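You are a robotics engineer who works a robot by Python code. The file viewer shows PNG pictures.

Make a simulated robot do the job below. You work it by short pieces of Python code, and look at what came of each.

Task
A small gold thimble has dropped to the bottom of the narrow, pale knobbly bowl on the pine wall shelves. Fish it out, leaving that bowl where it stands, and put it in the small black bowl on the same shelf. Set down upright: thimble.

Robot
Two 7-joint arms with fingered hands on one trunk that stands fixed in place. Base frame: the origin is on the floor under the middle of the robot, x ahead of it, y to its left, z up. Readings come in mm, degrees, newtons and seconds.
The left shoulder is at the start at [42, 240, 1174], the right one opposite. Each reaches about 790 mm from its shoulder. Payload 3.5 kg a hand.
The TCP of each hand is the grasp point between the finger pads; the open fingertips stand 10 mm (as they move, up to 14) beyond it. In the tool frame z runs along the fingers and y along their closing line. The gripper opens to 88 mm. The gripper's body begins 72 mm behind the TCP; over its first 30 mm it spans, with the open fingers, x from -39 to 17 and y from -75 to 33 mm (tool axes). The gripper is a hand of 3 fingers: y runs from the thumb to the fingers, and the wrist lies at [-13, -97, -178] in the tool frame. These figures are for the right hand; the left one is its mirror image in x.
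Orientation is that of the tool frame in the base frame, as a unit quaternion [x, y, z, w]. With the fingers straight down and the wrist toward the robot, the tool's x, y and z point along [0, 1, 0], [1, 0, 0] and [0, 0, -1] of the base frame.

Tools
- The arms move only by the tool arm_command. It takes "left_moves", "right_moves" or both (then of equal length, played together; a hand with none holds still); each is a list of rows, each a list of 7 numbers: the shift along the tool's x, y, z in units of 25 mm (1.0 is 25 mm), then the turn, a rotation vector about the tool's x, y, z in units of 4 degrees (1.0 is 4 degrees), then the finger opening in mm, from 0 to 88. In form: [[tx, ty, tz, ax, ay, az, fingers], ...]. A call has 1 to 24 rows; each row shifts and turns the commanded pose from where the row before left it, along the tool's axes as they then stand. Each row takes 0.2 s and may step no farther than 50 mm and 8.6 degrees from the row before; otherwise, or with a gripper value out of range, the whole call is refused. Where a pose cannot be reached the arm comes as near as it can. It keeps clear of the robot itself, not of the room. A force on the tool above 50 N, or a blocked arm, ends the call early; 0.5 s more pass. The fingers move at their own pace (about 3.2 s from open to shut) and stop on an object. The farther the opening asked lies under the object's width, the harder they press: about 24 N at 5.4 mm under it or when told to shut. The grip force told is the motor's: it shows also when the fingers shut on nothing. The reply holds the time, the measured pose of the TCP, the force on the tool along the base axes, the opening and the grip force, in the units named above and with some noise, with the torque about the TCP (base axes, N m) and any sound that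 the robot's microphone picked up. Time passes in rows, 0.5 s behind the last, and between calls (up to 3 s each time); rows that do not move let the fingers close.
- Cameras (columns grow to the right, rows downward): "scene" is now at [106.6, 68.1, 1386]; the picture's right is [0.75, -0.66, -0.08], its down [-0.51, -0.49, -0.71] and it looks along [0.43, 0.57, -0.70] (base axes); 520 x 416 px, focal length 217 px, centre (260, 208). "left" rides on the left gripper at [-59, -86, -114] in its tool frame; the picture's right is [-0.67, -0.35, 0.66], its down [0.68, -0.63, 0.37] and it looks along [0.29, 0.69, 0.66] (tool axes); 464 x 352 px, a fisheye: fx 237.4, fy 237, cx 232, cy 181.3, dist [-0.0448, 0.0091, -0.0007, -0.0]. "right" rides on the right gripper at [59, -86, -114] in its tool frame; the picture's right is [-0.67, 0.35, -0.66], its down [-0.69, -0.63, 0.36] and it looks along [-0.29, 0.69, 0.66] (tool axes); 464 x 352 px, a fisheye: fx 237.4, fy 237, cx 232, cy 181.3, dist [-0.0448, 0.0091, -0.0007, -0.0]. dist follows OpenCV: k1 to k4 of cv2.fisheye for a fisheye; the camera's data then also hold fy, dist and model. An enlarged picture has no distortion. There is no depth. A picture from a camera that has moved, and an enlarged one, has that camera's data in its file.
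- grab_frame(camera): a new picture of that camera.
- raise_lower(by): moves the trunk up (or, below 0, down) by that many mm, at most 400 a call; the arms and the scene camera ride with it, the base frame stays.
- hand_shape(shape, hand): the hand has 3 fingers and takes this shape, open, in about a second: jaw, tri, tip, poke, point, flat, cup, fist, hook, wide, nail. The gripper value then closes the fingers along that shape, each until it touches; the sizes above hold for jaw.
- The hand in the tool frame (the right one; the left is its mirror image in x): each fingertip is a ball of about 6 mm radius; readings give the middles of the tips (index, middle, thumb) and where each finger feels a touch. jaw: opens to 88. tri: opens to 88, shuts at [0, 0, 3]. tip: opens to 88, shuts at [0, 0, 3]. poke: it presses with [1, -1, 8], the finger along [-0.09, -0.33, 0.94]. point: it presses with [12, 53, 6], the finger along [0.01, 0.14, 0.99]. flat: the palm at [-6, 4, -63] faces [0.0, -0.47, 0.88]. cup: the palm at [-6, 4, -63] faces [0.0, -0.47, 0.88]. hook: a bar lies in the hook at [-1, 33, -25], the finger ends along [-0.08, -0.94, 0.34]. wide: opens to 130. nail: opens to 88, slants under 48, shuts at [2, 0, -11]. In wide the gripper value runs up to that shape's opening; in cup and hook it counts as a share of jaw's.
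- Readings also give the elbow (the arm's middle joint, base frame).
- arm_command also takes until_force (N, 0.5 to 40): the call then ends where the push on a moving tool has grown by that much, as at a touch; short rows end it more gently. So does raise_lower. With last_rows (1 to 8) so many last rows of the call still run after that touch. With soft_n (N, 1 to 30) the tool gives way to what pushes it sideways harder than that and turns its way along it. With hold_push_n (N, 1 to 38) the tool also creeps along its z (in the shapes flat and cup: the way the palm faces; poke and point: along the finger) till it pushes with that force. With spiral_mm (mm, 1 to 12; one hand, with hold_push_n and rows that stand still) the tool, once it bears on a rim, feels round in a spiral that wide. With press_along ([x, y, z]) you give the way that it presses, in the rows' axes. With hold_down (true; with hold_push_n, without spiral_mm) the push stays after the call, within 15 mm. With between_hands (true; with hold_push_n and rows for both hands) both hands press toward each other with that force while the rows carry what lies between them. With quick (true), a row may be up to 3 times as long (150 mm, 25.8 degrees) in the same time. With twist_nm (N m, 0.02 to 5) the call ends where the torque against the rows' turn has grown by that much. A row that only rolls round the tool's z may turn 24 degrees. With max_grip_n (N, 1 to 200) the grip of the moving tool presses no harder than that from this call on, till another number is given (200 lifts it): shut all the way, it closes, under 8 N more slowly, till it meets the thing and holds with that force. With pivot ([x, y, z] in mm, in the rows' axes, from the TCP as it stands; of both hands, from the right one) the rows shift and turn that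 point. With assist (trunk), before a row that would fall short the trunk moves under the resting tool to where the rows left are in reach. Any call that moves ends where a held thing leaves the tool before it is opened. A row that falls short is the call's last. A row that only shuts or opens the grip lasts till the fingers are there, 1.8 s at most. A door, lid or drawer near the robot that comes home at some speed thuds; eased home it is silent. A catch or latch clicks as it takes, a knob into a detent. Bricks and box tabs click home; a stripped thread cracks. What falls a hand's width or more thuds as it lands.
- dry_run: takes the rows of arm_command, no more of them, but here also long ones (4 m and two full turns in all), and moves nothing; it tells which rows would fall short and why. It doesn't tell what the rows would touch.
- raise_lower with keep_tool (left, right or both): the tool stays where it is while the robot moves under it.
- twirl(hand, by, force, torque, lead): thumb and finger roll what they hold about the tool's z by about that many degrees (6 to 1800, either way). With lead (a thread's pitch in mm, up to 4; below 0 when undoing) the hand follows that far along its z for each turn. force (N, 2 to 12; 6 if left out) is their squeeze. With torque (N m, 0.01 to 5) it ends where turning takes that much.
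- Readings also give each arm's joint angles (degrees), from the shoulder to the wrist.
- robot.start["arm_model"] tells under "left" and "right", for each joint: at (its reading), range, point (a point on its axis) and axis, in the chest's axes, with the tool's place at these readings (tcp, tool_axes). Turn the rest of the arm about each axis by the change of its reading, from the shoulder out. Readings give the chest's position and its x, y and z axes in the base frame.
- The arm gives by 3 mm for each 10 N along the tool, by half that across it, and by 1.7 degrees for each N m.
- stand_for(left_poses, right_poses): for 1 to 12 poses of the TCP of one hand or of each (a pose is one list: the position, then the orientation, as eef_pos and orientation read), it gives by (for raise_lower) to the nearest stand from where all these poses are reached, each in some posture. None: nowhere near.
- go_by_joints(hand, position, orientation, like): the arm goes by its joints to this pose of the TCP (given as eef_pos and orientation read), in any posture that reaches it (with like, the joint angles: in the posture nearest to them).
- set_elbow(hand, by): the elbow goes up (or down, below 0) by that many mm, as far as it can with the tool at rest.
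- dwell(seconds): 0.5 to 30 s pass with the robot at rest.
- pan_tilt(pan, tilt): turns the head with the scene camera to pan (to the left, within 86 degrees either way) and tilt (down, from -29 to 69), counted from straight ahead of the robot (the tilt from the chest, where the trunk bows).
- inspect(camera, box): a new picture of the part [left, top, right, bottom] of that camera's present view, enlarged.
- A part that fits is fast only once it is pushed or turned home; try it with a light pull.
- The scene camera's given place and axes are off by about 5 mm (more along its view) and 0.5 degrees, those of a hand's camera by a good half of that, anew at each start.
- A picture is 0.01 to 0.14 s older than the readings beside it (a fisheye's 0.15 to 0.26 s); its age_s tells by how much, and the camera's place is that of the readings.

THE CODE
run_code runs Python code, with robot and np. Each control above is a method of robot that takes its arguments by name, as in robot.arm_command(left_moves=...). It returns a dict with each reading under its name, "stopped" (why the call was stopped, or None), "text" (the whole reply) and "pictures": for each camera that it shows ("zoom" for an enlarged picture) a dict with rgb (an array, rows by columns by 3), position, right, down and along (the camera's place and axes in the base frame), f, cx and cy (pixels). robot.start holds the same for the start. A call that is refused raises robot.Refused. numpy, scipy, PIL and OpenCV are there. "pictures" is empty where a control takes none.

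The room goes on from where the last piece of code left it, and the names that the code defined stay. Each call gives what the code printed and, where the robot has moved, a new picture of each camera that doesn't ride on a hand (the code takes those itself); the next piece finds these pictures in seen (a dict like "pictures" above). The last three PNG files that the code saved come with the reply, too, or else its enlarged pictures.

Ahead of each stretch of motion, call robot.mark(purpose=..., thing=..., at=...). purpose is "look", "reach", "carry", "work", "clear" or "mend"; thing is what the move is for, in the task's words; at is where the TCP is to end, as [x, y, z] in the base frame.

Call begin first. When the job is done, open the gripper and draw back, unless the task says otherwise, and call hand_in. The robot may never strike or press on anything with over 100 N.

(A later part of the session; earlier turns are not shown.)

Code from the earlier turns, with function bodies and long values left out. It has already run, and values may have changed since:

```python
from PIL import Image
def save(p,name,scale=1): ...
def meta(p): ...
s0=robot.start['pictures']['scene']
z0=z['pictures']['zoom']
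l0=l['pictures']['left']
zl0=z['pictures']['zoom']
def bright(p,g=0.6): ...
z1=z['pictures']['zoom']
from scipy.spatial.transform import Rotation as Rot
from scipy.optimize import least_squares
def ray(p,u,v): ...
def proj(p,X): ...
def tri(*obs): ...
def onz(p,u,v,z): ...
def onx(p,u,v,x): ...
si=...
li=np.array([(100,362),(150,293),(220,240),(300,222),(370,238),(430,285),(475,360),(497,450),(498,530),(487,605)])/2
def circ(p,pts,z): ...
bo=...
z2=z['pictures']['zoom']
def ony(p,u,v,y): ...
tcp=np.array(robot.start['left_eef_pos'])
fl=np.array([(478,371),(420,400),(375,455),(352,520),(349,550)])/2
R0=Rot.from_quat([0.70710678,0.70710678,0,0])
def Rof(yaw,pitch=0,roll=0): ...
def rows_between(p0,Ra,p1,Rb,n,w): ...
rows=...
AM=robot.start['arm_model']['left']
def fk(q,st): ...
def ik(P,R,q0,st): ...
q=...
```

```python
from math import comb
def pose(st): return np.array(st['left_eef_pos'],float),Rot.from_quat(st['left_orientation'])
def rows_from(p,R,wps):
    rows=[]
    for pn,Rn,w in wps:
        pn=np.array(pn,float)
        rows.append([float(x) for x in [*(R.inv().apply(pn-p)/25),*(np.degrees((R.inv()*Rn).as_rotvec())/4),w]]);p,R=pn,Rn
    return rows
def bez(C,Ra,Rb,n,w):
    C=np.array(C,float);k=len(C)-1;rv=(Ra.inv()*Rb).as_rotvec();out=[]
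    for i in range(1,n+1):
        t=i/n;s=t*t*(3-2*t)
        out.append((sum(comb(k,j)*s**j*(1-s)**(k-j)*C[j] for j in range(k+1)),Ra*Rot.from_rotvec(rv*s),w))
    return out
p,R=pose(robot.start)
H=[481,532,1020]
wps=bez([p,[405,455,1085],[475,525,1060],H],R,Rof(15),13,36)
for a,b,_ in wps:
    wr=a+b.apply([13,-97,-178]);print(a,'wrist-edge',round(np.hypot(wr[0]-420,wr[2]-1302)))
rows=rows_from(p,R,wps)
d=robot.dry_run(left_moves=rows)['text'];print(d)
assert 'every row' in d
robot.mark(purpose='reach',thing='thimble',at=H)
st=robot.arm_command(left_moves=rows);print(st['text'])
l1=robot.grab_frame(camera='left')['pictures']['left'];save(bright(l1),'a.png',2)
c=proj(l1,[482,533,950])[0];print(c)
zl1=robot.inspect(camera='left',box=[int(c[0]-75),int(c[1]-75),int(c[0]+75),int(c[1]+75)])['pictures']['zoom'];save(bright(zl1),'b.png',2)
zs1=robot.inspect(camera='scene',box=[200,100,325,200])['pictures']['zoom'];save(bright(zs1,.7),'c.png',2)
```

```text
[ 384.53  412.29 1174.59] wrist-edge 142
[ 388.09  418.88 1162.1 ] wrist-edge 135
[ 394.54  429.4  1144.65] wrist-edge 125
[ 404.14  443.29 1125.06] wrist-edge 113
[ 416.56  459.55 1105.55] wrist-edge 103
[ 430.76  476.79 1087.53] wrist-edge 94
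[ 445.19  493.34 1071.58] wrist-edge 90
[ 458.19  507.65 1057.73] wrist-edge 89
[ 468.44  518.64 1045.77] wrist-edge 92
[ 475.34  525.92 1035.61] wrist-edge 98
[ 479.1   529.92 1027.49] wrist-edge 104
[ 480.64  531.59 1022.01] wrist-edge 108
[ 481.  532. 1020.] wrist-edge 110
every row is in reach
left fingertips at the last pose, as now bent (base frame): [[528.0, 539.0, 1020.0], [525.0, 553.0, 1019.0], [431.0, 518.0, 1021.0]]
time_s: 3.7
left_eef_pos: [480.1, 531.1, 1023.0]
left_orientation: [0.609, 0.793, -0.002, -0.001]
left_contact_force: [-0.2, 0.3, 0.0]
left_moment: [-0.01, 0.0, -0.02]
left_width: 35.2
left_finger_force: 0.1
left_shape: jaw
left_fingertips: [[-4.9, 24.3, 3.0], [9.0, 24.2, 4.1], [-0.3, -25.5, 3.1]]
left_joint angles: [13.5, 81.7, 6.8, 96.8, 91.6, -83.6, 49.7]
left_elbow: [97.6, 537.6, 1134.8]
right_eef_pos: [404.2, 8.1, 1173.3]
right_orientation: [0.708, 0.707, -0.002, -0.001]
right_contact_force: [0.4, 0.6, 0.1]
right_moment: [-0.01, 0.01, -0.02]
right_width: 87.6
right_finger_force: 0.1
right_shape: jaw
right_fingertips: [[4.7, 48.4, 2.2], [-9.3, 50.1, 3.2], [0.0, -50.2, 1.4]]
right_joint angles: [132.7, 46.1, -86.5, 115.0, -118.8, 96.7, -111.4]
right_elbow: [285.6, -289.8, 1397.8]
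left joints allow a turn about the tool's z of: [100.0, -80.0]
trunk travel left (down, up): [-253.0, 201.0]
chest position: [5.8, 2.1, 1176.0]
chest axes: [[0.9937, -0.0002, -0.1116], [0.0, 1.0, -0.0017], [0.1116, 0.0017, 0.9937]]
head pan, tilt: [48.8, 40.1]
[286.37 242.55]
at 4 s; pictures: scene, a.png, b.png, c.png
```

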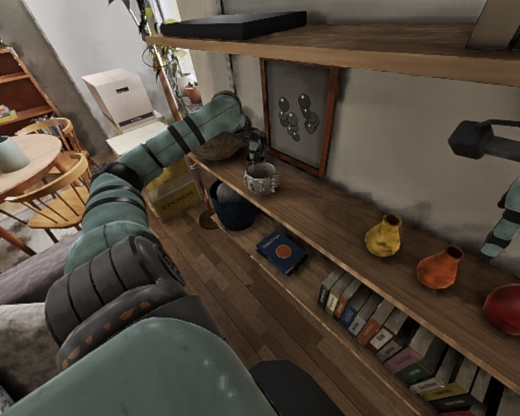

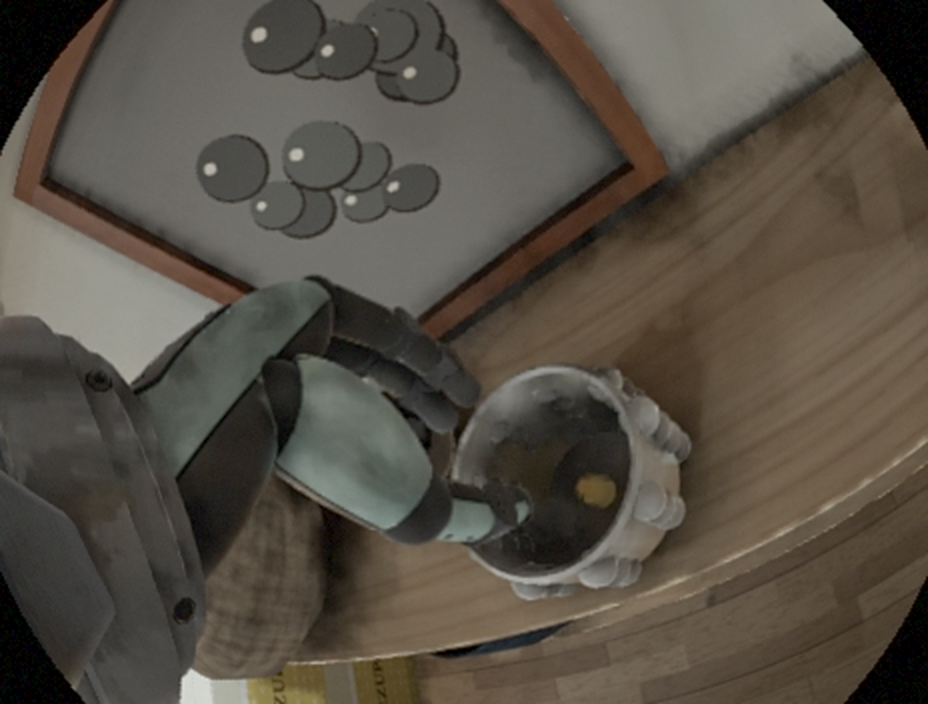

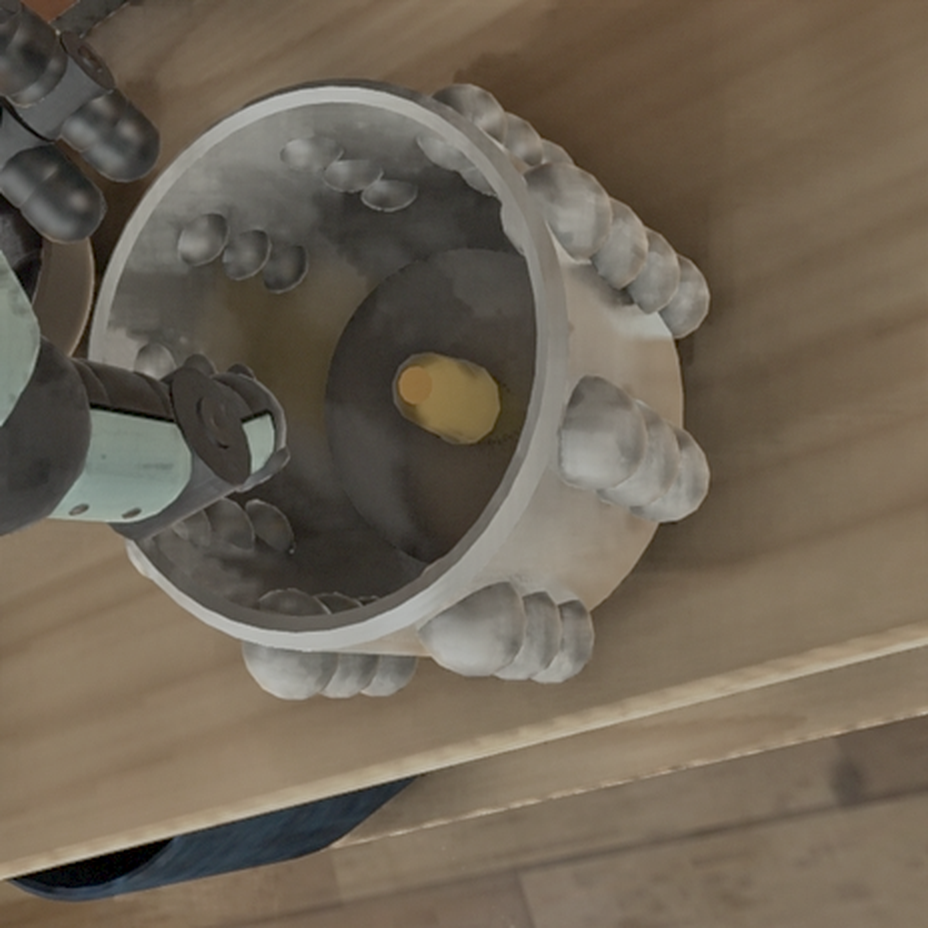

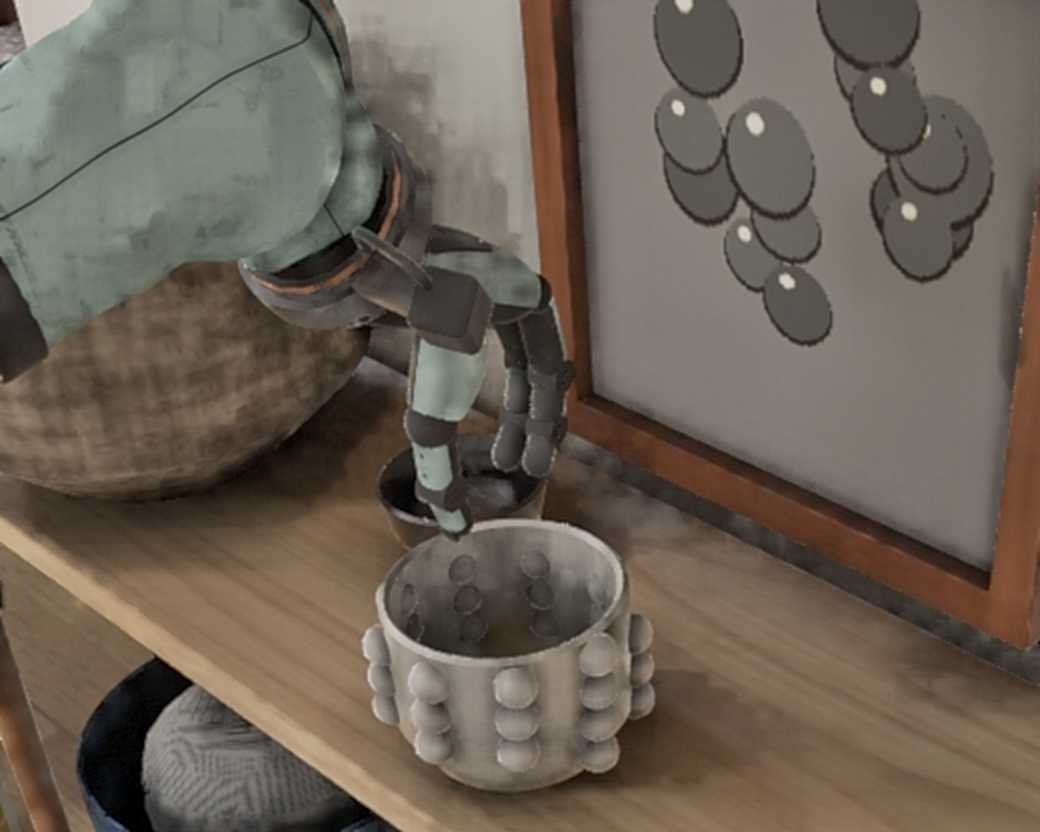

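```python
print(meta(l1));print(meta(zl1));print(meta(zs1))
g=robot.inspect(camera='left',box=[260,205,338,283]);print(g['text']);zt=g['pictures']['zoom'];print(meta(zt))
save(bright(zt),'a.png',2)
ri=np.array([(108,330),(135,240),(190,163),(260,117),(340,101),(420,122),(480,175),(535,290),(535,380),(505,465),(450,550),(380,600),(310,617),(240,606),(180,578)])/2
fl1=np.array([(520,256),(470,249),(420,262),(370,298),(338,350),(327,410),(337,470),(370,525),(420,562)])/2
for z in (965,970,975,980): print('rim',z,circ(zl1,ri,z),circ(zl0,li,z)[0])
for z in (895,900,905,910,915): print('floor',z,circ(zl1,fl1,z),circ(zl0,fl,z)[0])
for z in (915,920,925,930,935): print('top',z,onz(zl1,415/2,384/2,z),onz(zl0,432/2,545/2,z))
print(tri((zl1,415/2,384/2),(zl0,432/2,545/2)))
p,R=pose(st)
tips=p+R.apply(st['left_fingertips'])
print(proj(zl1,tips)*2,proj(zs1,tips)*2)
for z in (890,895,900,905): print('edge',z,onz(zl1,0,868/2,z),onz(zl1,927/2,622/2,z),onz(zl0,720/2,868/2,z))
print('frame',tri((l0,541/2,321/2),(l1,668/2,173/2)))
```

```text
{'position': array([ 412.9,  449.7, 1135.2]), 'right': array([-0.17, -0.74, -0.65]), 'down': array([-0.79,  0.5 , -0.36]), 'along': array([ 0.6 ,  0.45, -0.66]), 'f': 237.4, 'cx': 232.0, 'cy': 181.3, 'fy': 237.0, 'dist': array([-0.04,  0.01, -0.  , -0.  ]), 'model': 'fisheye', 'age_s': 0.236}
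{'position': array([ 412.9,  449.7, 1135.2]), 'right': array([-0.17, -0.74, -0.65]), 'down': array([-0.79,  0.5 , -0.36]), 'along': array([ 0.6 ,  0.45, -0.66]), 'f': 558.8, 'cx': 58.1, 'cy': 38.1, 'age_s': 0.236}
{'position': array([ 107.5,   68.3, 1385. ]), 'right': array([ 0.75, -0.66, -0.08]), 'down': array([-0.51, -0.49, -0.71]), 'along': array([ 0.43,  0.57, -0.7 ]), 'f': 901.6, 'cx': 249.6, 'cy': 449.3, 'age_s': 0.134}
4.81 times; it has an f, cx and cy of its own
{'position': array([ 412.9,  449.7, 1135.2]), 'right': array([-0.17, -0.74, -0.65]), 'down': array([-0.79,  0.5 , -0.36]), 'along': array([ 0.6 ,  0.45, -0.66]), 'f': 1142.6, 'cx': -136.4, 'cy': -114.2, 'age_s': 0.236}
rim 965 (array([490.21, 541.54,  45.09]), np.float64(0.4394475580453042)) [487.96 538.56  45.59]
rim 970 (array([487.94, 538.84,  43.77]), np.float64(0.42653781779721206)) [485.05 535.66  44.9 ]
rim 975 (array([485.67, 536.14,  42.44]), np.float64(0.4136280775491139)) [482.13 532.77  44.2 ]
rim 980 (array([483.4 , 533.44,  41.12]), np.float64(0.40071833730100354)) [479.22 529.87  43.5 ]
floor 895 (array([490.02, 541.25,  34.93]), np.float64(0.16082954797470056)) [491.41 539.23  32.38]
floor 900 (array([488.42, 539.35,  34.21]), np.float64(0.1574817222466655)) [488.96 536.83  31.97]
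floor 905 (array([486.81, 537.44,  33.48]), np.float64(0.15413389651864848)) [486.52 534.44  31.57]
floor 910 (array([485.21, 535.54,  32.75]), np.float64(0.1507860707906064)) [484.08 532.04  31.16]
floor 915 (array([483.6 , 533.63,  32.03]), np.float64(0.147438245062557)) [481.63 529.65  30.75]
top 915 [491.39 542.46 915.  ] [489.55 539.65 915.  ]
top 920 [489.61 540.35 920.  ] [487.   537.12 920.  ]
top 925 [487.83 538.25 925.  ] [484.45 534.6  925.  ]
top 930 [486.04 536.14 930.  ] [481.9  532.07 930.  ]
top 935 [484.26 534.04 935.  ] [479.35 529.54 935.  ]
(array([497.39, 548.45, 899.05]), [0.8, 0.8])
[[110.35 149.53]
 [ 55.47 212.  ]
 [226.8  452.03]] [[555.35 462.25]
 [525.13 456.61]
 [472.64 523.77]]
edge 890 [428.85 704.44 890.  ] [429.84 480.22 890.  ] [427.21 531.44 890.  ]
edge 895 [428.53 699.24 895.  ] [429.5 479.6 895. ] [425.6  529.17 895.  ]
edge 900 [428.2  694.05 900.  ] [429.15 478.98 900.  ] [423.98 526.9  900.  ]
edge 905 [427.88 688.85 905.  ] [428.81 478.36 905.  ] [422.37 524.64 905.  ]
frame (array([666.5 , 408.94, 899.29]), [1.0, 1.0])
at 4 s; pictures: a.png
```

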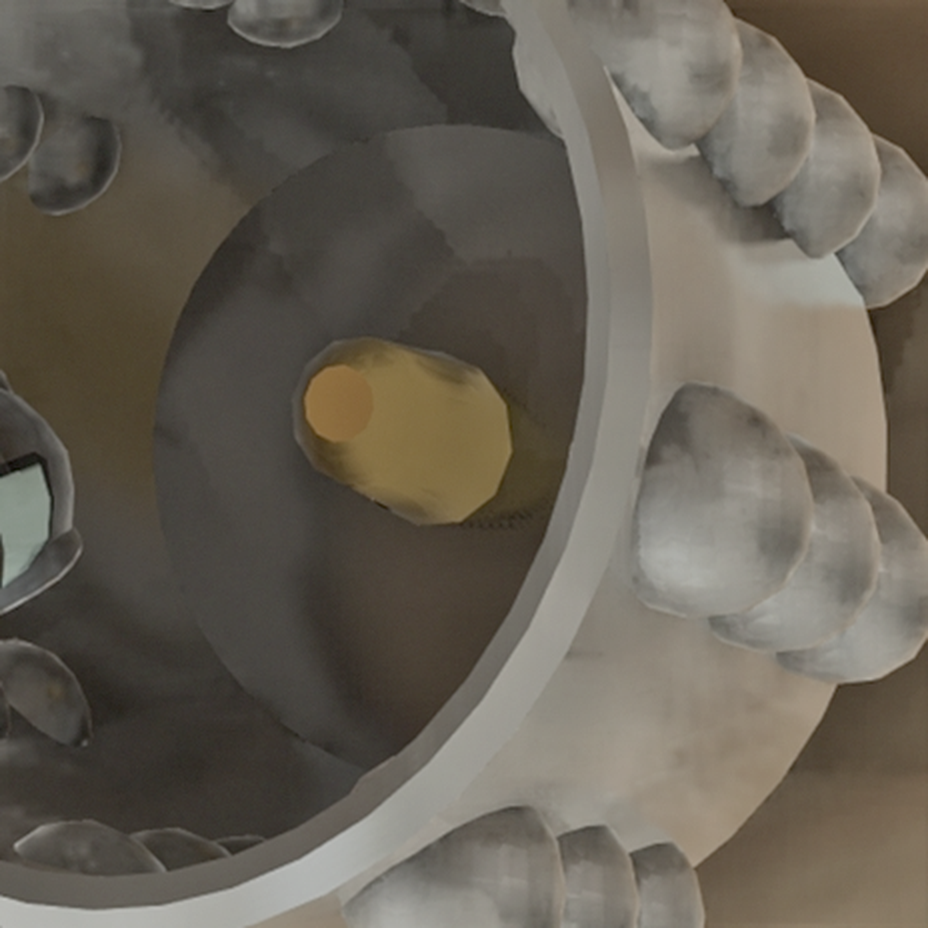

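```python
def zoom(cam,box): return robot.inspect(camera=cam,box=[int(b) for b in box])['pictures']['zoom']
zf=zoom('left',[195,170,285,270]);save(bright(zf),'a.png',2);print(proj(zf,tips)*2)
zsf=zoom('scene',[222,122,308,191]);save(bright(zsf),'b.png',2);print(proj(zsf,tips)*2)
zd=zoom('left',[90,0,225,125]);save(zd,'c.png',2)
zsd=zoom('scene',[255,85,341,154])
```

```text
[[376.86 233.63]
 [276.11 348.32]
 [590.65 788.99]]
[[541.18 404.59]
 [497.37 396.41]
 [421.3  493.75]]
at 4 s; pictures: a.png, b.png, c.png
```

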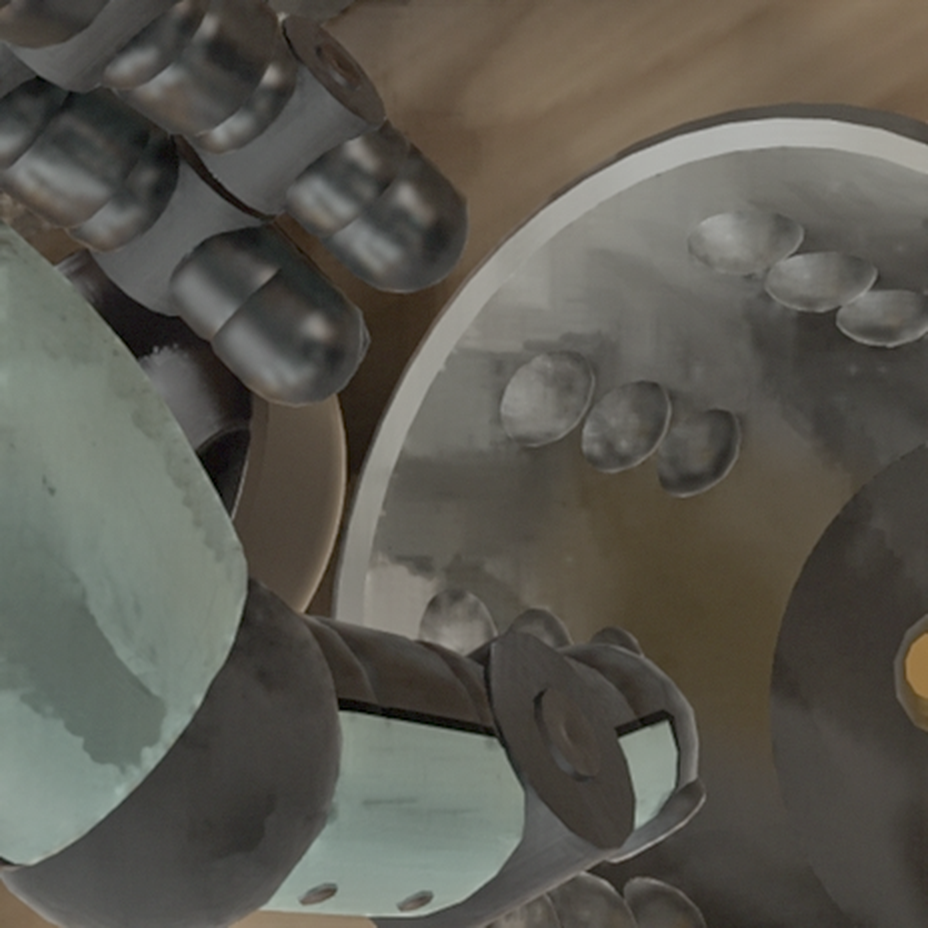

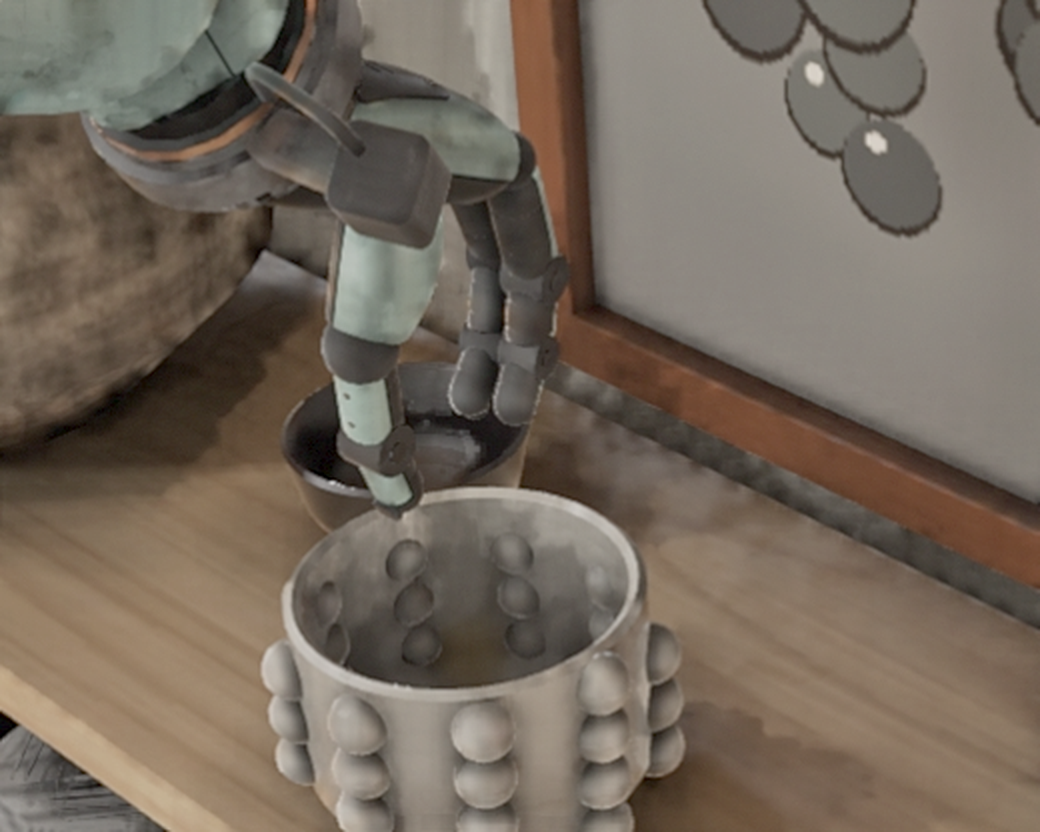

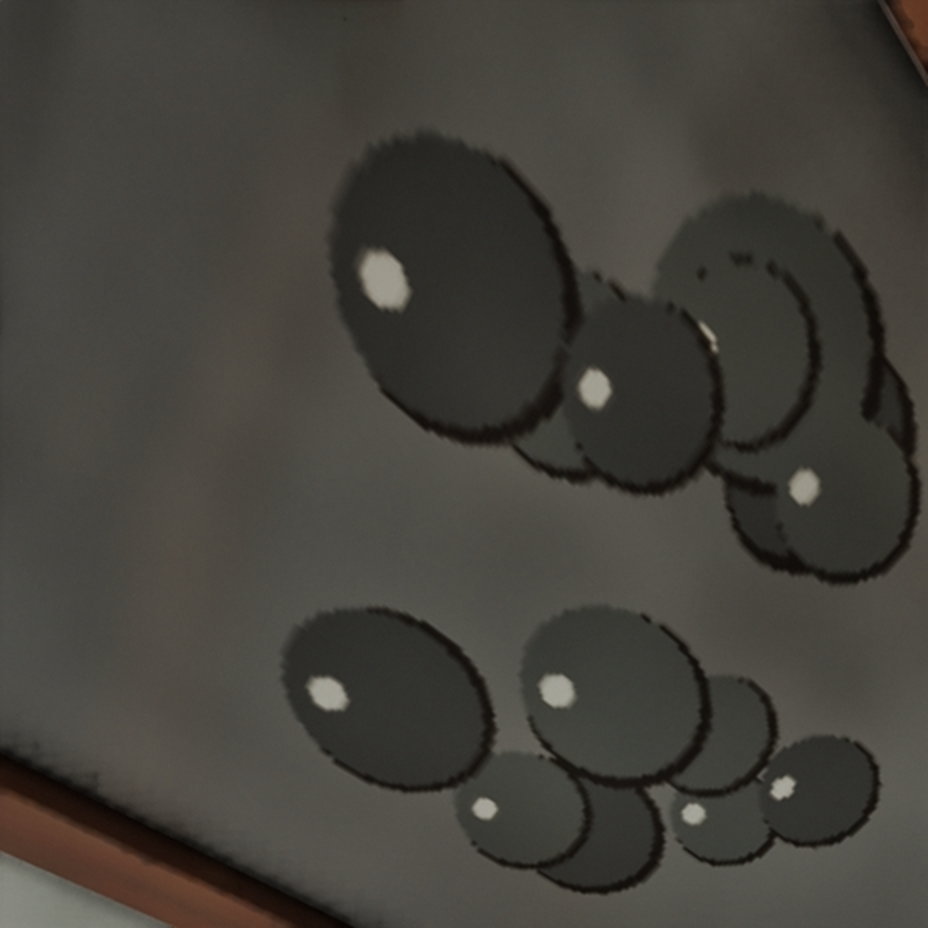

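```python
def corr(p,c):
    B=np.stack([p['right'],p['down'],p['along']],1);U,_,Vt=np.linalg.svd(B);B=U@Vt
    B2=B@Rot.from_rotvec(np.radians(c[3:6])).as_matrix()
    q=dict(p);q.update(position=p['position']+B@c[:3],right=B2[:,0],down=B2[:,1],along=B2[:,2]);return q
PICS=dict(z0=(z0,'s'),z1=(z1,'s'),s0=(s0,'s'),zsf=(zsf,'s'),zs1=(zs1,'s'),zl0=(zl0,'l'),l0=(l0,'l'),l1=(l1,'l'),zl1=(zl1,'l'),zd=(zd,'l'),zf=(zf,'l'),zt=(zt,'l'))
F=[[('zd',*a),('z1',*b)] for a,b in zip([(328,693),(485,808),(557,690),(694,813),(783,788),(384,279),(595,388),(804,486)],[(636,314),(630,383),(680,391),(672,460),(700,488),(741,298),(757,369),(776,446)])]
F+=[[('z0',514,588),('zl0',575,528),('zl1',603,433)],[('z0',640,536),('zl0',513,300),('zl1',567,212)],
[('z0',543,406),('zl0',259,284),('zl1',311,155)],[('z0',556,494),('zl0',370,318),('zl1',389,195)],[('z0',550,451),('zl0',317,303),('zl1',353,175)],
[('z0',437,412),('zl1',202,240)],[('z0',452,498),('zl0',265,438),('zl1',284,267)],[('z0',445,455),('zl0',211,427),('zl1',246,254)]]
KN=[('zf',402,225,tips[0]),('zf',298,338,tips[1]),('zsf',515,403,tips[0]),('zsf',471,396,tips[1]),('zsf',397,493,tips[2])]
ED=[('z0',0,505),('z0',430,820),('zl0',720,868),('zl0',927,715),('zl1',0,868),('zl1',927,622)]
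flt=np.array([(560,140),(450,125),(350,148),(260,203),(190,300),(157,400),(158,500),(190,600),(260,700),(360,768)])/2
def resid(x,ret=False):
    P={k:corr(p,x[:6] if t=='s' else x[6:12]) for k,(p,t) in PICS.items()}
    if ret: return P
    r=list(x[:6]/[4,4,7,.4,.4,.4])+list(x[6:12]/[2,2,3.5,.25,.25,.25])
    for f in F:
        obs=[(P[k],u/2,v/2) for k,u,v in f];X,_=tri(*obs)
        for pp,u,v in obs:
            o,d=ray(pp,u,v);r+=list(np.cross(d,X-o)/0.7)
    for k,u,v,X in KN:
        o,d=ray(P[k],u/2,v/2);r+=list(np.cross(d,X-o)/1.0)
    cx,cy,zr,rr,zf_,rf,ex,ez=x[12:20]
    for k,pts in (('z0',si),('zl0',li),('zl1',ri)):
        r+=[(np.hypot(*(onz(P[k],u,v,zr)[:2]-[cx,cy]))-rr)/0.8 for u,v in pts]
    for k,pts in (('zl0',fl),('zt',flt)):
        r+=[(np.hypot(*(onz(P[k],u,v,zf_)[:2]-[cx,cy]))-rf)/0.8 for u,v in pts]
    r+=[(onz(P[k],u/2,v/2,ez)[0]-ex)/1.5 for k,u,v in ED]
    return np.array(r)
sol=least_squares(resid,np.r_[np.zeros(12),488,539,967,45,900,33,425,890]);x=sol.x
print(x[:6],x[6:12],x[12:],np.sqrt(np.mean(sol.fun**2)))
print('sd',np.sqrt(np.diag(np.linalg.inv(sol.jac.T@sol.jac)))[12:])
P=resid(x,True)
print([tri(*[(P[k],u/2,v/2) for k,u,v in f])[0] for f in F[:8]])
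base=np.array([(475,368),(505,402),(512,450),(497,494),(462,521),(420,523)])/2
for z in (890,895,900,905): print('base',z,circ(P['zt'],base,z),'floor',circ(P['zt'],flt,z)[0])
for z in (910,915,920,925,930): print('top',onz(P['zt'],339/2,403/2,z),onz(P['zl0'],432/2,545/2,z))
for z in (915,920,925,930,935,940): print('black',z,circ(P['z0'],bo,z)[0],[onz(P['zf'],u/2,v/2,z)[:2] for u,v in [(252,400),(247,470),(235,515)]])
for z in (880,890,900): print('black base',z,circ(P['zf'],np.array([(336,397),(346,450),(344,510),(328,570),(305,610)])/2,z))
```

```text
[-18.87  -4.89  78.44   1.37   2.73  -0.58] [ 3.99  4.05 -1.2  -0.3  -1.56 -0.41] [478.7  532.44 983.49  40.67 925.24  29.83 418.86 930.7 ] 3.2950688386306664
sd [1.38 1.56 1.73 0.34 2.4  0.59 1.61 3.15]
[array([ 648.16,  602.61, 1124.46]), array([ 653.  ,  610.35, 1082.62]), array([ 656.11,  571.37, 1085.42]), array([ 666.97,  583.29, 1035.98]), array([ 667.8 ,  559.68, 1022.71]), array([ 642.81,  521.06, 1147.69]), array([ 646.56,  509.34, 1113.42]), array([ 650.21,  493.69, 1073.31])]
base 890 (array([488.84, 547.87,   9.08]), np.float64(0.05285247289820738)) floor [489.24 548.12  35.41]
base 895 (array([487.18, 545.81,   8.89]), np.float64(0.05176006794095992)) floor [487.56 546.06  34.68]
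base 900 (array([485.51, 543.75,   8.7 ]), np.float64(0.050667662983707104)) floor [485.89 543.99  33.95]
base 905 (array([483.85, 541.69,   8.51]), np.float64(0.049575258026450596)) floor [484.22 541.93  33.22]
top [489.34 548.36 910.  ] [491.67 552.3  910.  ]
top [487.51 546.11 915.  ] [489.04 549.62 915.  ]
top [485.69 543.85 920.  ] [486.41 546.93 920.  ]
top [483.86 541.59 925.  ] [483.78 544.24 925.  ]
top [482.04 539.34 930.  ] [481.16 541.56 930.  ]
black 915 [600.96 686.    40.13] [array([570.02, 645.86]), array([558.73, 648.69]), array([552.48, 652.34])]
black 920 [595.36 679.38  39.65] [array([566.29, 641.3 ]), array([555.27, 644.07]), array([549.16, 647.64])]
black 925 [589.75 672.76  39.18] [array([562.56, 636.75]), array([551.8 , 639.45]), array([545.84, 642.93])]
black 930 [584.15 666.14  38.7 ] [array([558.84, 632.19]), array([548.33, 634.83]), array([542.52, 638.23])]
black 935 [578.54 659.52  38.22] [array([555.11, 627.64]), array([544.87, 630.21]), array([539.19, 633.52])]
black 940 [572.94 652.89  37.75] [array([551.38, 623.08]), array([541.4 , 625.59]), array([535.87, 628.82])]
black base 880 (array([578.79, 689.35,  32.8 ]), np.float64(0.22269220057473627))
black base 890 (array([572.02, 679.78,  31.5 ]), np.float64(0.21385200892954206))
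black base 900 (array([565.26, 670.21,  30.2 ]), np.float64(0.20501181728431161))
at 4 s; pictures: none, as the robot has not moved
```

```python
P0=resid(np.r_[np.zeros(12),x[12:]],True)
for f in F: print(f[0],tri(*[(P0[k],u/2,v/2) for k,u,v in f]),tri(*[(P[k],u/2,v/2) for k,u,v in f]))
for k,u,v,X in KN:
    o,d=ray(P0[k],u/2,v/2);e=(X-o)-d*((X-o)@d)
    o,d=ray(P[k],u/2,v/2);e2=(X-o)-d*((X-o)@d);print(k,e,e2)
print(sol.fun[-60:])
for k in PICS: print(k,PICS[k][0]['rgb'].shape,PICS[k][0]['f'],PICS[k][0]['cx'],PICS[k][0]['cy'])
```

```text
('zd', 328, 693) (array([ 662.87,  611.39, 1125.57]), [5.3, 5.3]) (array([ 648.16,  602.61, 1124.46]), [2.1, 2.1])
('zd', 485, 808) (array([ 649.98,  606.21, 1086.34]), [4.9, 4.9]) (array([ 653.  ,  610.35, 1082.62]), [2.2, 2.2])
('zd', 557, 690) (array([ 655.1 ,  567.44, 1088.65]), [4.2, 4.2]) (array([ 656.11,  571.37, 1085.42]), [0.8, 0.8])
('zd', 694, 813) (array([ 644.41,  565.59, 1047.47]), [3.2, 3.2]) (array([ 666.97,  583.29, 1035.98]), [0.1, 0.1])
('zd', 783, 788) (array([ 649.23,  545.26, 1032.48]), [2.9, 2.9]) (array([ 667.8 ,  559.68, 1022.71]), [1.7, 1.7])
('zd', 384, 279) (array([ 661.6 ,  525.25, 1150.57]), [4.9, 4.9]) (array([ 642.81,  521.06, 1147.69]), [0.5, 0.5])
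('zd', 595, 388) (array([ 658.93,  509.66, 1114.63]), [3.7, 3.7]) (array([ 646.56,  509.34, 1113.42]), [0.3, 0.3])
('zd', 804, 486) (array([ 656.58,  490.59, 1073.67]), [2.9, 2.9]) (array([ 650.21,  493.69, 1073.31]), [1.3, 1.3])
('z0', 514, 588) (array([454.95, 498.98, 957.34]), [5.5, 3.3, 3.3]) (array([450.47, 494.64, 973.87]), [4.8, 4.1, 1.1])
('z0', 640, 536) (array([487.4 , 487.41, 962.48]), [3.7, 3.3, 2.4]) (array([482.26, 486.2 , 975.46]), [5.2, 2.6, 2.6])
('z0', 543, 406) (array([ 487.71,  507.54, 1002.36]), [15.2, 8.6, 8.2]) (array([493.7 , 514.84, 997.03]), [5.7, 3.2, 2.5])
('z0', 556, 494) (array([494.22, 511.92, 967.48]), [15.4, 8.5, 9.2]) (array([496.27, 515.45, 969.55]), [4.5, 2.5, 2.8])
('z0', 550, 451) (array([491.2 , 509.88, 984.63]), [15.3, 8.3, 8.9]) (array([494.92, 515.02, 983.25]), [5.0, 2.5, 2.8])
('z0', 437, 412) (array([488.28, 548.97, 981.43]), [17.9, 17.9]) (array([499.4 , 555.93, 974.03]), [8.3, 8.3])
('z0', 452, 498) (array([493.88, 544.75, 954.63]), [23.8, 10.9, 13.5]) (array([502.68, 553.89, 948.31]), [9.7, 3.8, 6.0])
('z0', 445, 455) (array([490.3 , 541.83, 972.96]), [23.4, 10.7, 13.1]) (array([501.71, 554.03, 962.1 ]), [10.0, 4.1, 6.1])
zf [-0.22  1.87  1.12] [ 3.81 -0.91  2.4 ]
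zf [-0.46  1.7   1.02] [ 3.86 -1.07  2.06]
zsf [ 4.95 -4.81 -0.87] [-1.19 -0.49 -2.07]
zsf [ 5.22 -4.71 -0.68] [-2.01  0.65 -1.52]
zsf [ 4.63 -4.06 -0.76] [-3.92  1.21 -2.61]
[-6.4  -6.73 -3.69 -1.08  2.71  6.32  6.97  6.52  4.59  2.47  0.93 -0.01 -1.84 -4.77  3.39  1.03 -0.95 -2.53 -2.82 -2.4  -1.09  0.74  2.57  4.83
 -0.31 -0.44 -1.11 -2.26 -2.83 -2.94 -2.96 -1.04 -0.51 -0.74  0.35  0.95  1.22  1.29  2.53 -3.48 -2.71 -1.19  0.41  0.88 -1.14 -1.65 -1.54 -0.49
  0.36  1.57  1.96  2.01  2.34  2.66  3.08  0.09 -4.08 -3.83  1.04  3.7 ]
z0 (416, 520, 3) 1325.9 244.7 446.6
z1 (416, 520, 3) 563.5 260.0 436.8
s0 (416, 520, 3) 216.7 260.0 208.0
zsf (416, 520, 3) 1306.7 229.9 518.5
zs1 (416, 520, 3) 901.6 249.6 449.3
zl0 (464, 464, 3) 1249.7 67.5 -151.3
l0 (352, 464, 3) 237.4 232.0 181.3
l1 (352, 464, 3) 237.4 232.0 181.3
zl1 (464, 464, 3) 558.8 58.1 38.1
zd (464, 464, 3) 461.2 464.1 575.9
zf (464, 464, 3) 1025.9 193.8 49.5
zt (464, 464, 3) 1142.6 -136.4 -114.2
at 4 s; pictures: none, as the robot has not moved
```

```python
F=F[:10]+[[('zl0',259,284),('zl1',311,155)],[('zl0',370,318),('zl1',389,195)],[('zl0',317,303),('zl1',353,175)],
[('z0',543,406),('zl1',202,240)],[('z0',556,494),('zl0',265,438),('zl1',284,267)],[('z0',550,451),('zl0',211,427),('zl1',246,254)]]
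sol=least_squares(resid,np.r_[np.zeros(12),488,539,967,45,900,33,425,890]);x=sol.x
print(x[:6],x[6:12],x[12:],np.sqrt(np.mean(sol.fun**2)))
print('sd',np.sqrt(np.diag(np.linalg.inv(sol.jac.T@sol.jac)))[12:])
P=resid(x,True)
for f in F: print(tri(*[(P[k],u/2,v/2) for k,u,v in f]))
print(sol.fun[-60:])
for z in (890,895,900,905): print('base',z,circ(P['zt'],base,z)[0],'floor',circ(P['zt'],flt,z)[0])
for z in (910,915,920,925,930): print('top',onz(P['zt'],339/2,403/2,z),onz(P['zl0'],432/2,545/2,z))
for z in (915,920,925,930,935,940):
    c=circ(P['z0'],bo,z)[0];print('black',z,c,[np.hypot(*(onz(P['zf'],u/2,v/2,z)[:2]-c[:2])) for u,v in [(252,400),(247,470),(235,515)]])
for z in (880,890,900): print('black base',z,circ(P['zf'],np.array([(336,397),(346,450),(344,510),(328,570),(305,610)])/2,z))
```

```text
[3.31 1.88 2.21 0.16 0.22 0.28] [-0.66  0.25 -4.39 -0.06 -0.46  0.12] [490.26 544.89 963.2   46.7  893.09  35.67 427.64 886.85] 0.3827987243042659
sd [1.36 1.61 1.85 0.36 2.63 0.61 1.58 3.61]
(array([ 666.84,  610.12, 1127.26]), [0.1, 0.1])
(array([ 660.48,  610.37, 1085.25]), [0.0, 0.0])
(array([ 666.84,  571.11, 1087.1 ]), [0.1, 0.1])
(array([ 664.71,  575.52, 1040.15]), [0.1, 0.1])
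(array([ 669.64,  553.87, 1024.21]), [0.3, 0.3])
(array([ 666.54,  523.49, 1152.03]), [0.5, 0.5])
(array([ 667.03,  509.34, 1114.73]), [0.2, 0.2])
(array([ 667.89,  491.35, 1071.46]), [0.1, 0.1])
(array([457.63, 501.02, 954.02]), [0.0, 0.3, 0.3])
(array([492.7 , 490.66, 956.19]), [0.9, 0.2, 0.7])
(array([534.04, 537.05, 945.92]), [0.4, 0.4])
(array([534.6 , 536.45, 912.89]), [0.2, 0.2])
(array([533.53, 536.08, 930.36]), [0.0, 0.0])
(array([531.41, 571.76, 941.64]), [0.3, 0.3])
(array([531.56, 569.19, 911.16]), [0.3, 0.3, 0.3])
(array([531.12, 569.81, 926.77]), [0.2, 0.1, 0.3])
[ 0.85  0.86  0.32 -0.53 -1.1  -0.75 -0.4   0.25  0.29 -0.22 -0.66 -0.52 -0.21 -0.16 -0.17 -0.26  0.04  0.    0.13  0.   -0.07 -0.05  0.16  0.99
 -0.69  0.26  0.77  0.5   0.42  0.21 -0.4   0.51  0.21 -0.89 -0.39 -0.19 -0.16 -0.21  1.24 -0.13  0.42  0.47 -0.01 -0.58  0.6  -0.04 -0.38  0.02
 -0.07  0.43  0.18 -0.35 -0.39 -0.16  0.63 -0.91  0.36  0.24 -0.62  0.31]
base 890 [491.23 546.07   9.27] floor [491.36 546.02  36.1 ]
base 895 [489.6  544.1    9.08] floor [489.73 544.06  35.38]
base 900 [487.97 542.13   8.89] floor [488.1  542.09  34.65]
base 905 [486.34 540.17   8.71] floor [486.46 540.12  33.92]
top [492.05 546.87 910.  ] [493.05 547.35 910.  ]
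top [490.26 544.72 915.  ] [490.48 544.77 915.  ]
top [488.47 542.56 920.  ] [487.9  542.19 920.  ]
top [486.67 540.4  925.  ] [485.32 539.6  925.  ]
top [484.88 538.25 930.  ] [482.74 537.02 930.  ]
black 915 [584.15 684.85  42.5 ] [np.float64(42.378068707263), np.float64(43.45675719074877), np.float64(43.70253313615461)]
black 920 [579.07 678.24  42.04] [np.float64(39.89017376368925), np.float64(40.762439960999274), np.float64(40.95624663728589)]
black 925 [573.99 671.63  41.59] [np.float64(37.423357992121815), np.float64(38.072863701828936), np.float64(38.21034185122555)]
black 930 [568.92 665.02  41.13] [np.float64(34.98208096859358), np.float64(35.38910937282171), np.float64(35.46490744177329)]
black 935 [563.84 658.41  40.68] [np.float64(32.57208558444932), np.float64(32.712609904633894), np.float64(32.72006181206457)]
black 940 [558.76 651.8   40.22] [np.float64(30.200861489702085), np.float64(30.04530419540652), np.float64(29.97596670333008)]
black base 880 (array([583.77, 686.74,  33.39]), np.float64(0.2147544817558348))
black base 890 (array([577.05, 677.51,  32.1 ]), np.float64(0.20644518880138218))
black base 900 (array([570.34, 668.29,  30.8 ]), np.float64(0.1981358958470106))
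at 4 s; pictures: none, as the robot has not moved
```

```python
p,R=pose(st)
def toolray(pic,u,v):
    o,d=ray(pic,u,v);return R.inv().apply(o-p),R.inv().apply(d)
def ontx(pic,u,v,xx=0):
    o,d=toolray(pic,u/2,v/2);return o+d*(xx-o[0])/d[0]
for n,(u,v,xx) in dict(mcp=(360,350,0),tbase=(385,260,0),tip_j=(375,450,0),pipside=(557,278,-13),dipside=(548,355,-12),knuck=(515,160,-8)).items(): print(n,ontx(P['zsf'],u,v,xx))
for n,(u,v,xx) in dict(mcp=(412,502,0),tbase=(355,440,0),tip_j=(500,513,0),pipside=(403,318,-13),dipside=(450,355,-12),knuck=(310,303,-8)).items(): print(n,ontx(P['l1'],u,v,xx))
for a,b in [((360,350),(412,502)),((557,278),(403,318)),((548,355),(450,355))]:
    X,e=tri((P['zsf'],a[0]/2,a[1]/2),(P['l1'],b[0]/2,b[1]/2));print(R.inv().apply(X-p),e)
from PIL import ImageDraw
def overlay(pic,curves,name,sc=2,g=.6):
    im=Image.fromarray(bright(pic,g)['rgb'].astype(np.uint8));im=im.resize((im.width*sc,im.height*sc),Image.LANCZOS);d=ImageDraw.Draw(im)
    for C,col in curves:
        uv=proj(pic,C)*sc
        if len(uv)>1: d.line([tuple(a) for a in uv],fill=col)
        else: d.ellipse([uv[0,0]-3,uv[0,1]-3,uv[0,0]+3,uv[0,1]+3],outline=col)
    im.save(name)
th=np.linspace(0,2*np.pi,73)
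def ring(c,r): return np.array(c)+np.stack([r*np.cos(th),r*np.sin(th),0*th],1)
cur=[(p+R.apply(ring([0,0,z],46.7)),c) for z,c in ((-56,'red'),(-36,'yellow'))]+[(p+R.apply([[0,y,10],[0,y,-80]]),'cyan') for y in (-46.7,0,46.7)]
overlay(P['zsf'],cur,'a.png');overlay(P['l1'],cur,'b.png')
```

```text
mcp [  0.  -32.6 -40.7]
tbase [  0.   -18.87 -57.59]
tip_j [  0.   -31.44 -12.43]
pipside [-13.    35.33 -29.32]
dipside [-12.    30.38  -9.63]
knuck [ -8.    27.42 -63.77]
mcp [  0.   -30.96 -40.91]
tbase [  0.   -15.57 -53.69]
tip_j [  0.   -27.98  -5.09]
pipside [-13.    36.14 -31.4 ]
dipside [-12.    30.   -10.34]
knuck [ -8.    23.93 -66.87]
[  2.94 -28.51 -37.77] [0.3, 0.3]
[-12.22  37.28 -29.35] [1.1, 1.1]
[-11.33  31.48  -8.96] [0.1, 0.1]
at 4 s; pictures: a.png, b.png
```

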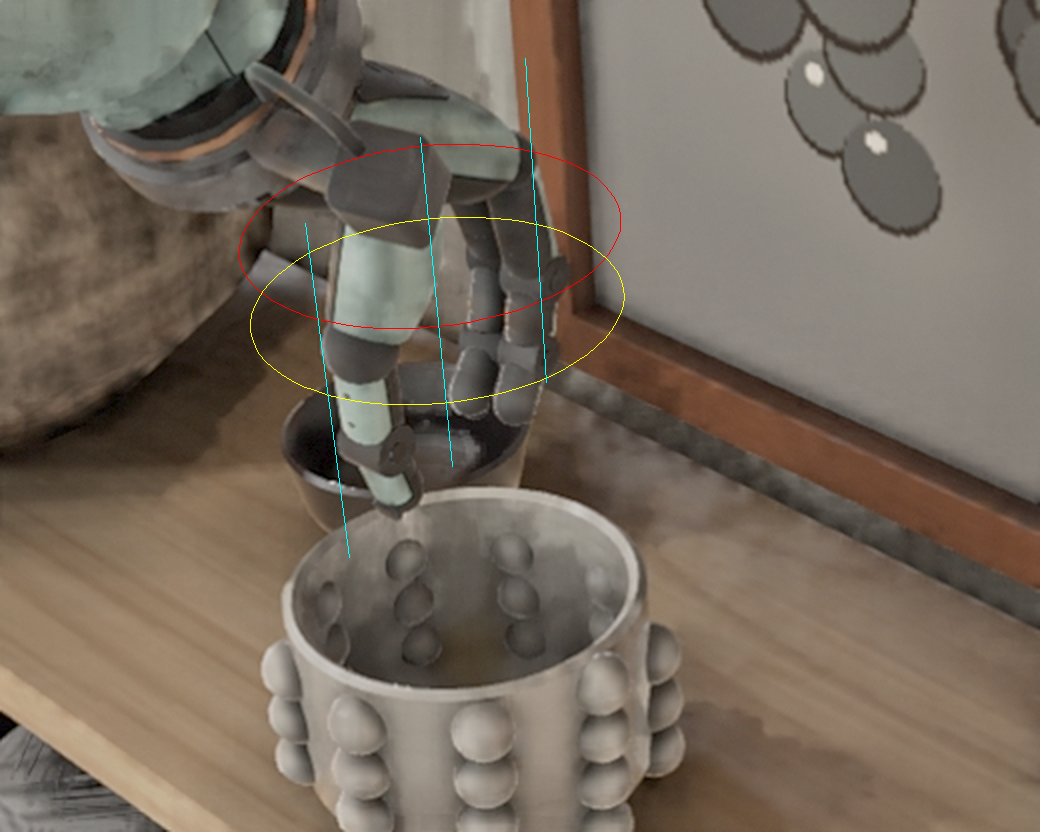

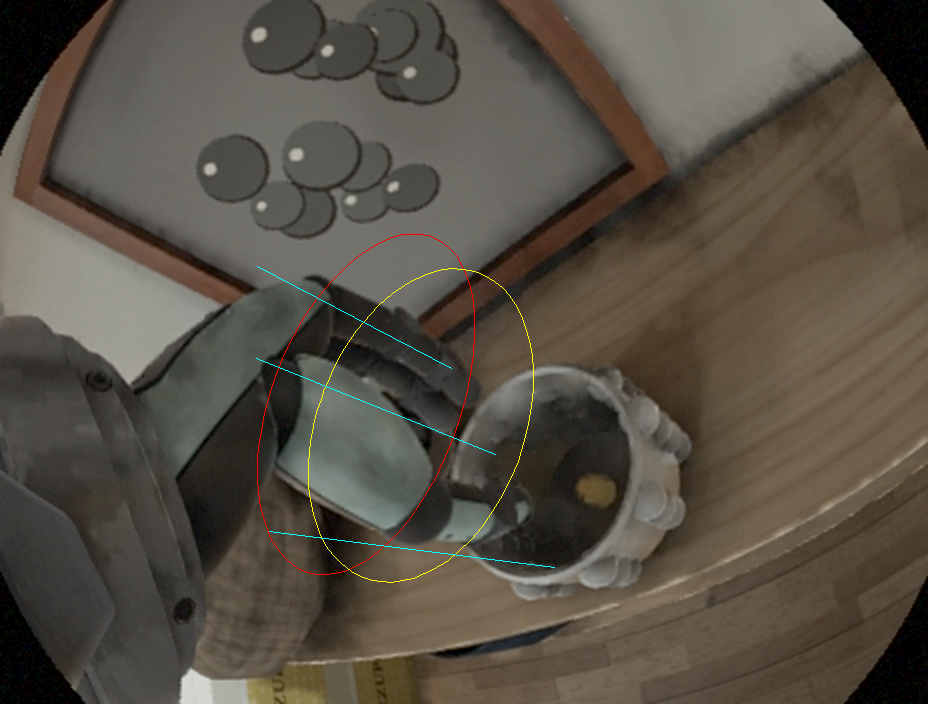

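```python
st1=st
TH=np.array([490.2,544.8,893.])
Rg=Rof(15)
G=TH+[0,0,14.5]-Rg.apply([1.5,1.0,0])
H2=np.r_[G[:2],968.]
p,R=pose(st)
rows=rows_from(p,R,bez([p,[H2[0],H2[1],1000],H2],R,Rg,7,26))
robot.mark(purpose='reach',thing='thimble',at=[float(a) for a in G])
st=robot.arm_command(left_moves=rows);st2=st
def show(st):
    print(st['stopped'],{k:v for k,v in st.items() if k.startswith('left') or k in('time_s','chest position') or 'sound' in k})
show(st);print(H2)
l2=robot.grab_frame(camera='left')['pictures']['left']
c=proj(l2,[490,545,950])[0]
zl2=zoom('left',[c[0]-90,c[1]-90,c[0]+90,c[1]+90])
zs2=zoom('scene',[222,132,308,201])
cur=[(ring([*TH[:2],963.2],46.7),'red'),(ring(TH,9.1),'cyan'),(ring(TH+[0,0,22],3.5),'cyan'),(ring(TH,35.7),'yellow'),(ring([582,682,917],42.3),'green')]
overlay(corr(zl2,x[6:12]),cur,'a.png');overlay(corr(zs2,x[:6]),cur,'b.png')
save(bright(zl2),'c.png',2)
```

```text
None {'time_s': 5.5, 'left_eef_pos': [489.5, 544.4, 968.1], 'left_orientation': [0.61, 0.793, 0.002, 0.0], 'left_contact_force': [0.0, -1.4, 0.1], 'left_moment': [0.01, 0.01, 0.0], 'left_width': 26.4, 'left_finger_force': 0.1, 'left_shape': 'jaw', 'left_fingertips': [[-5.3, 19.0, 4.0], [9.1, 19.2, 3.0], [-0.5, -19.9, 2.9]], 'left_joint angles': [13.6, 74.2, 4.1, 92.7, 83.3, -78.6, 44.1], 'left_elbow': [105.0, 529.1, 1097.3], "left joints allow a turn about the tool's z of": [100.0, -90.0], 'chest position': [5.0, 2.1, 1177.9]}
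[489.62 543.09 968.  ]
at 5 s; pictures: scene, a.png, b.png, c.png
```

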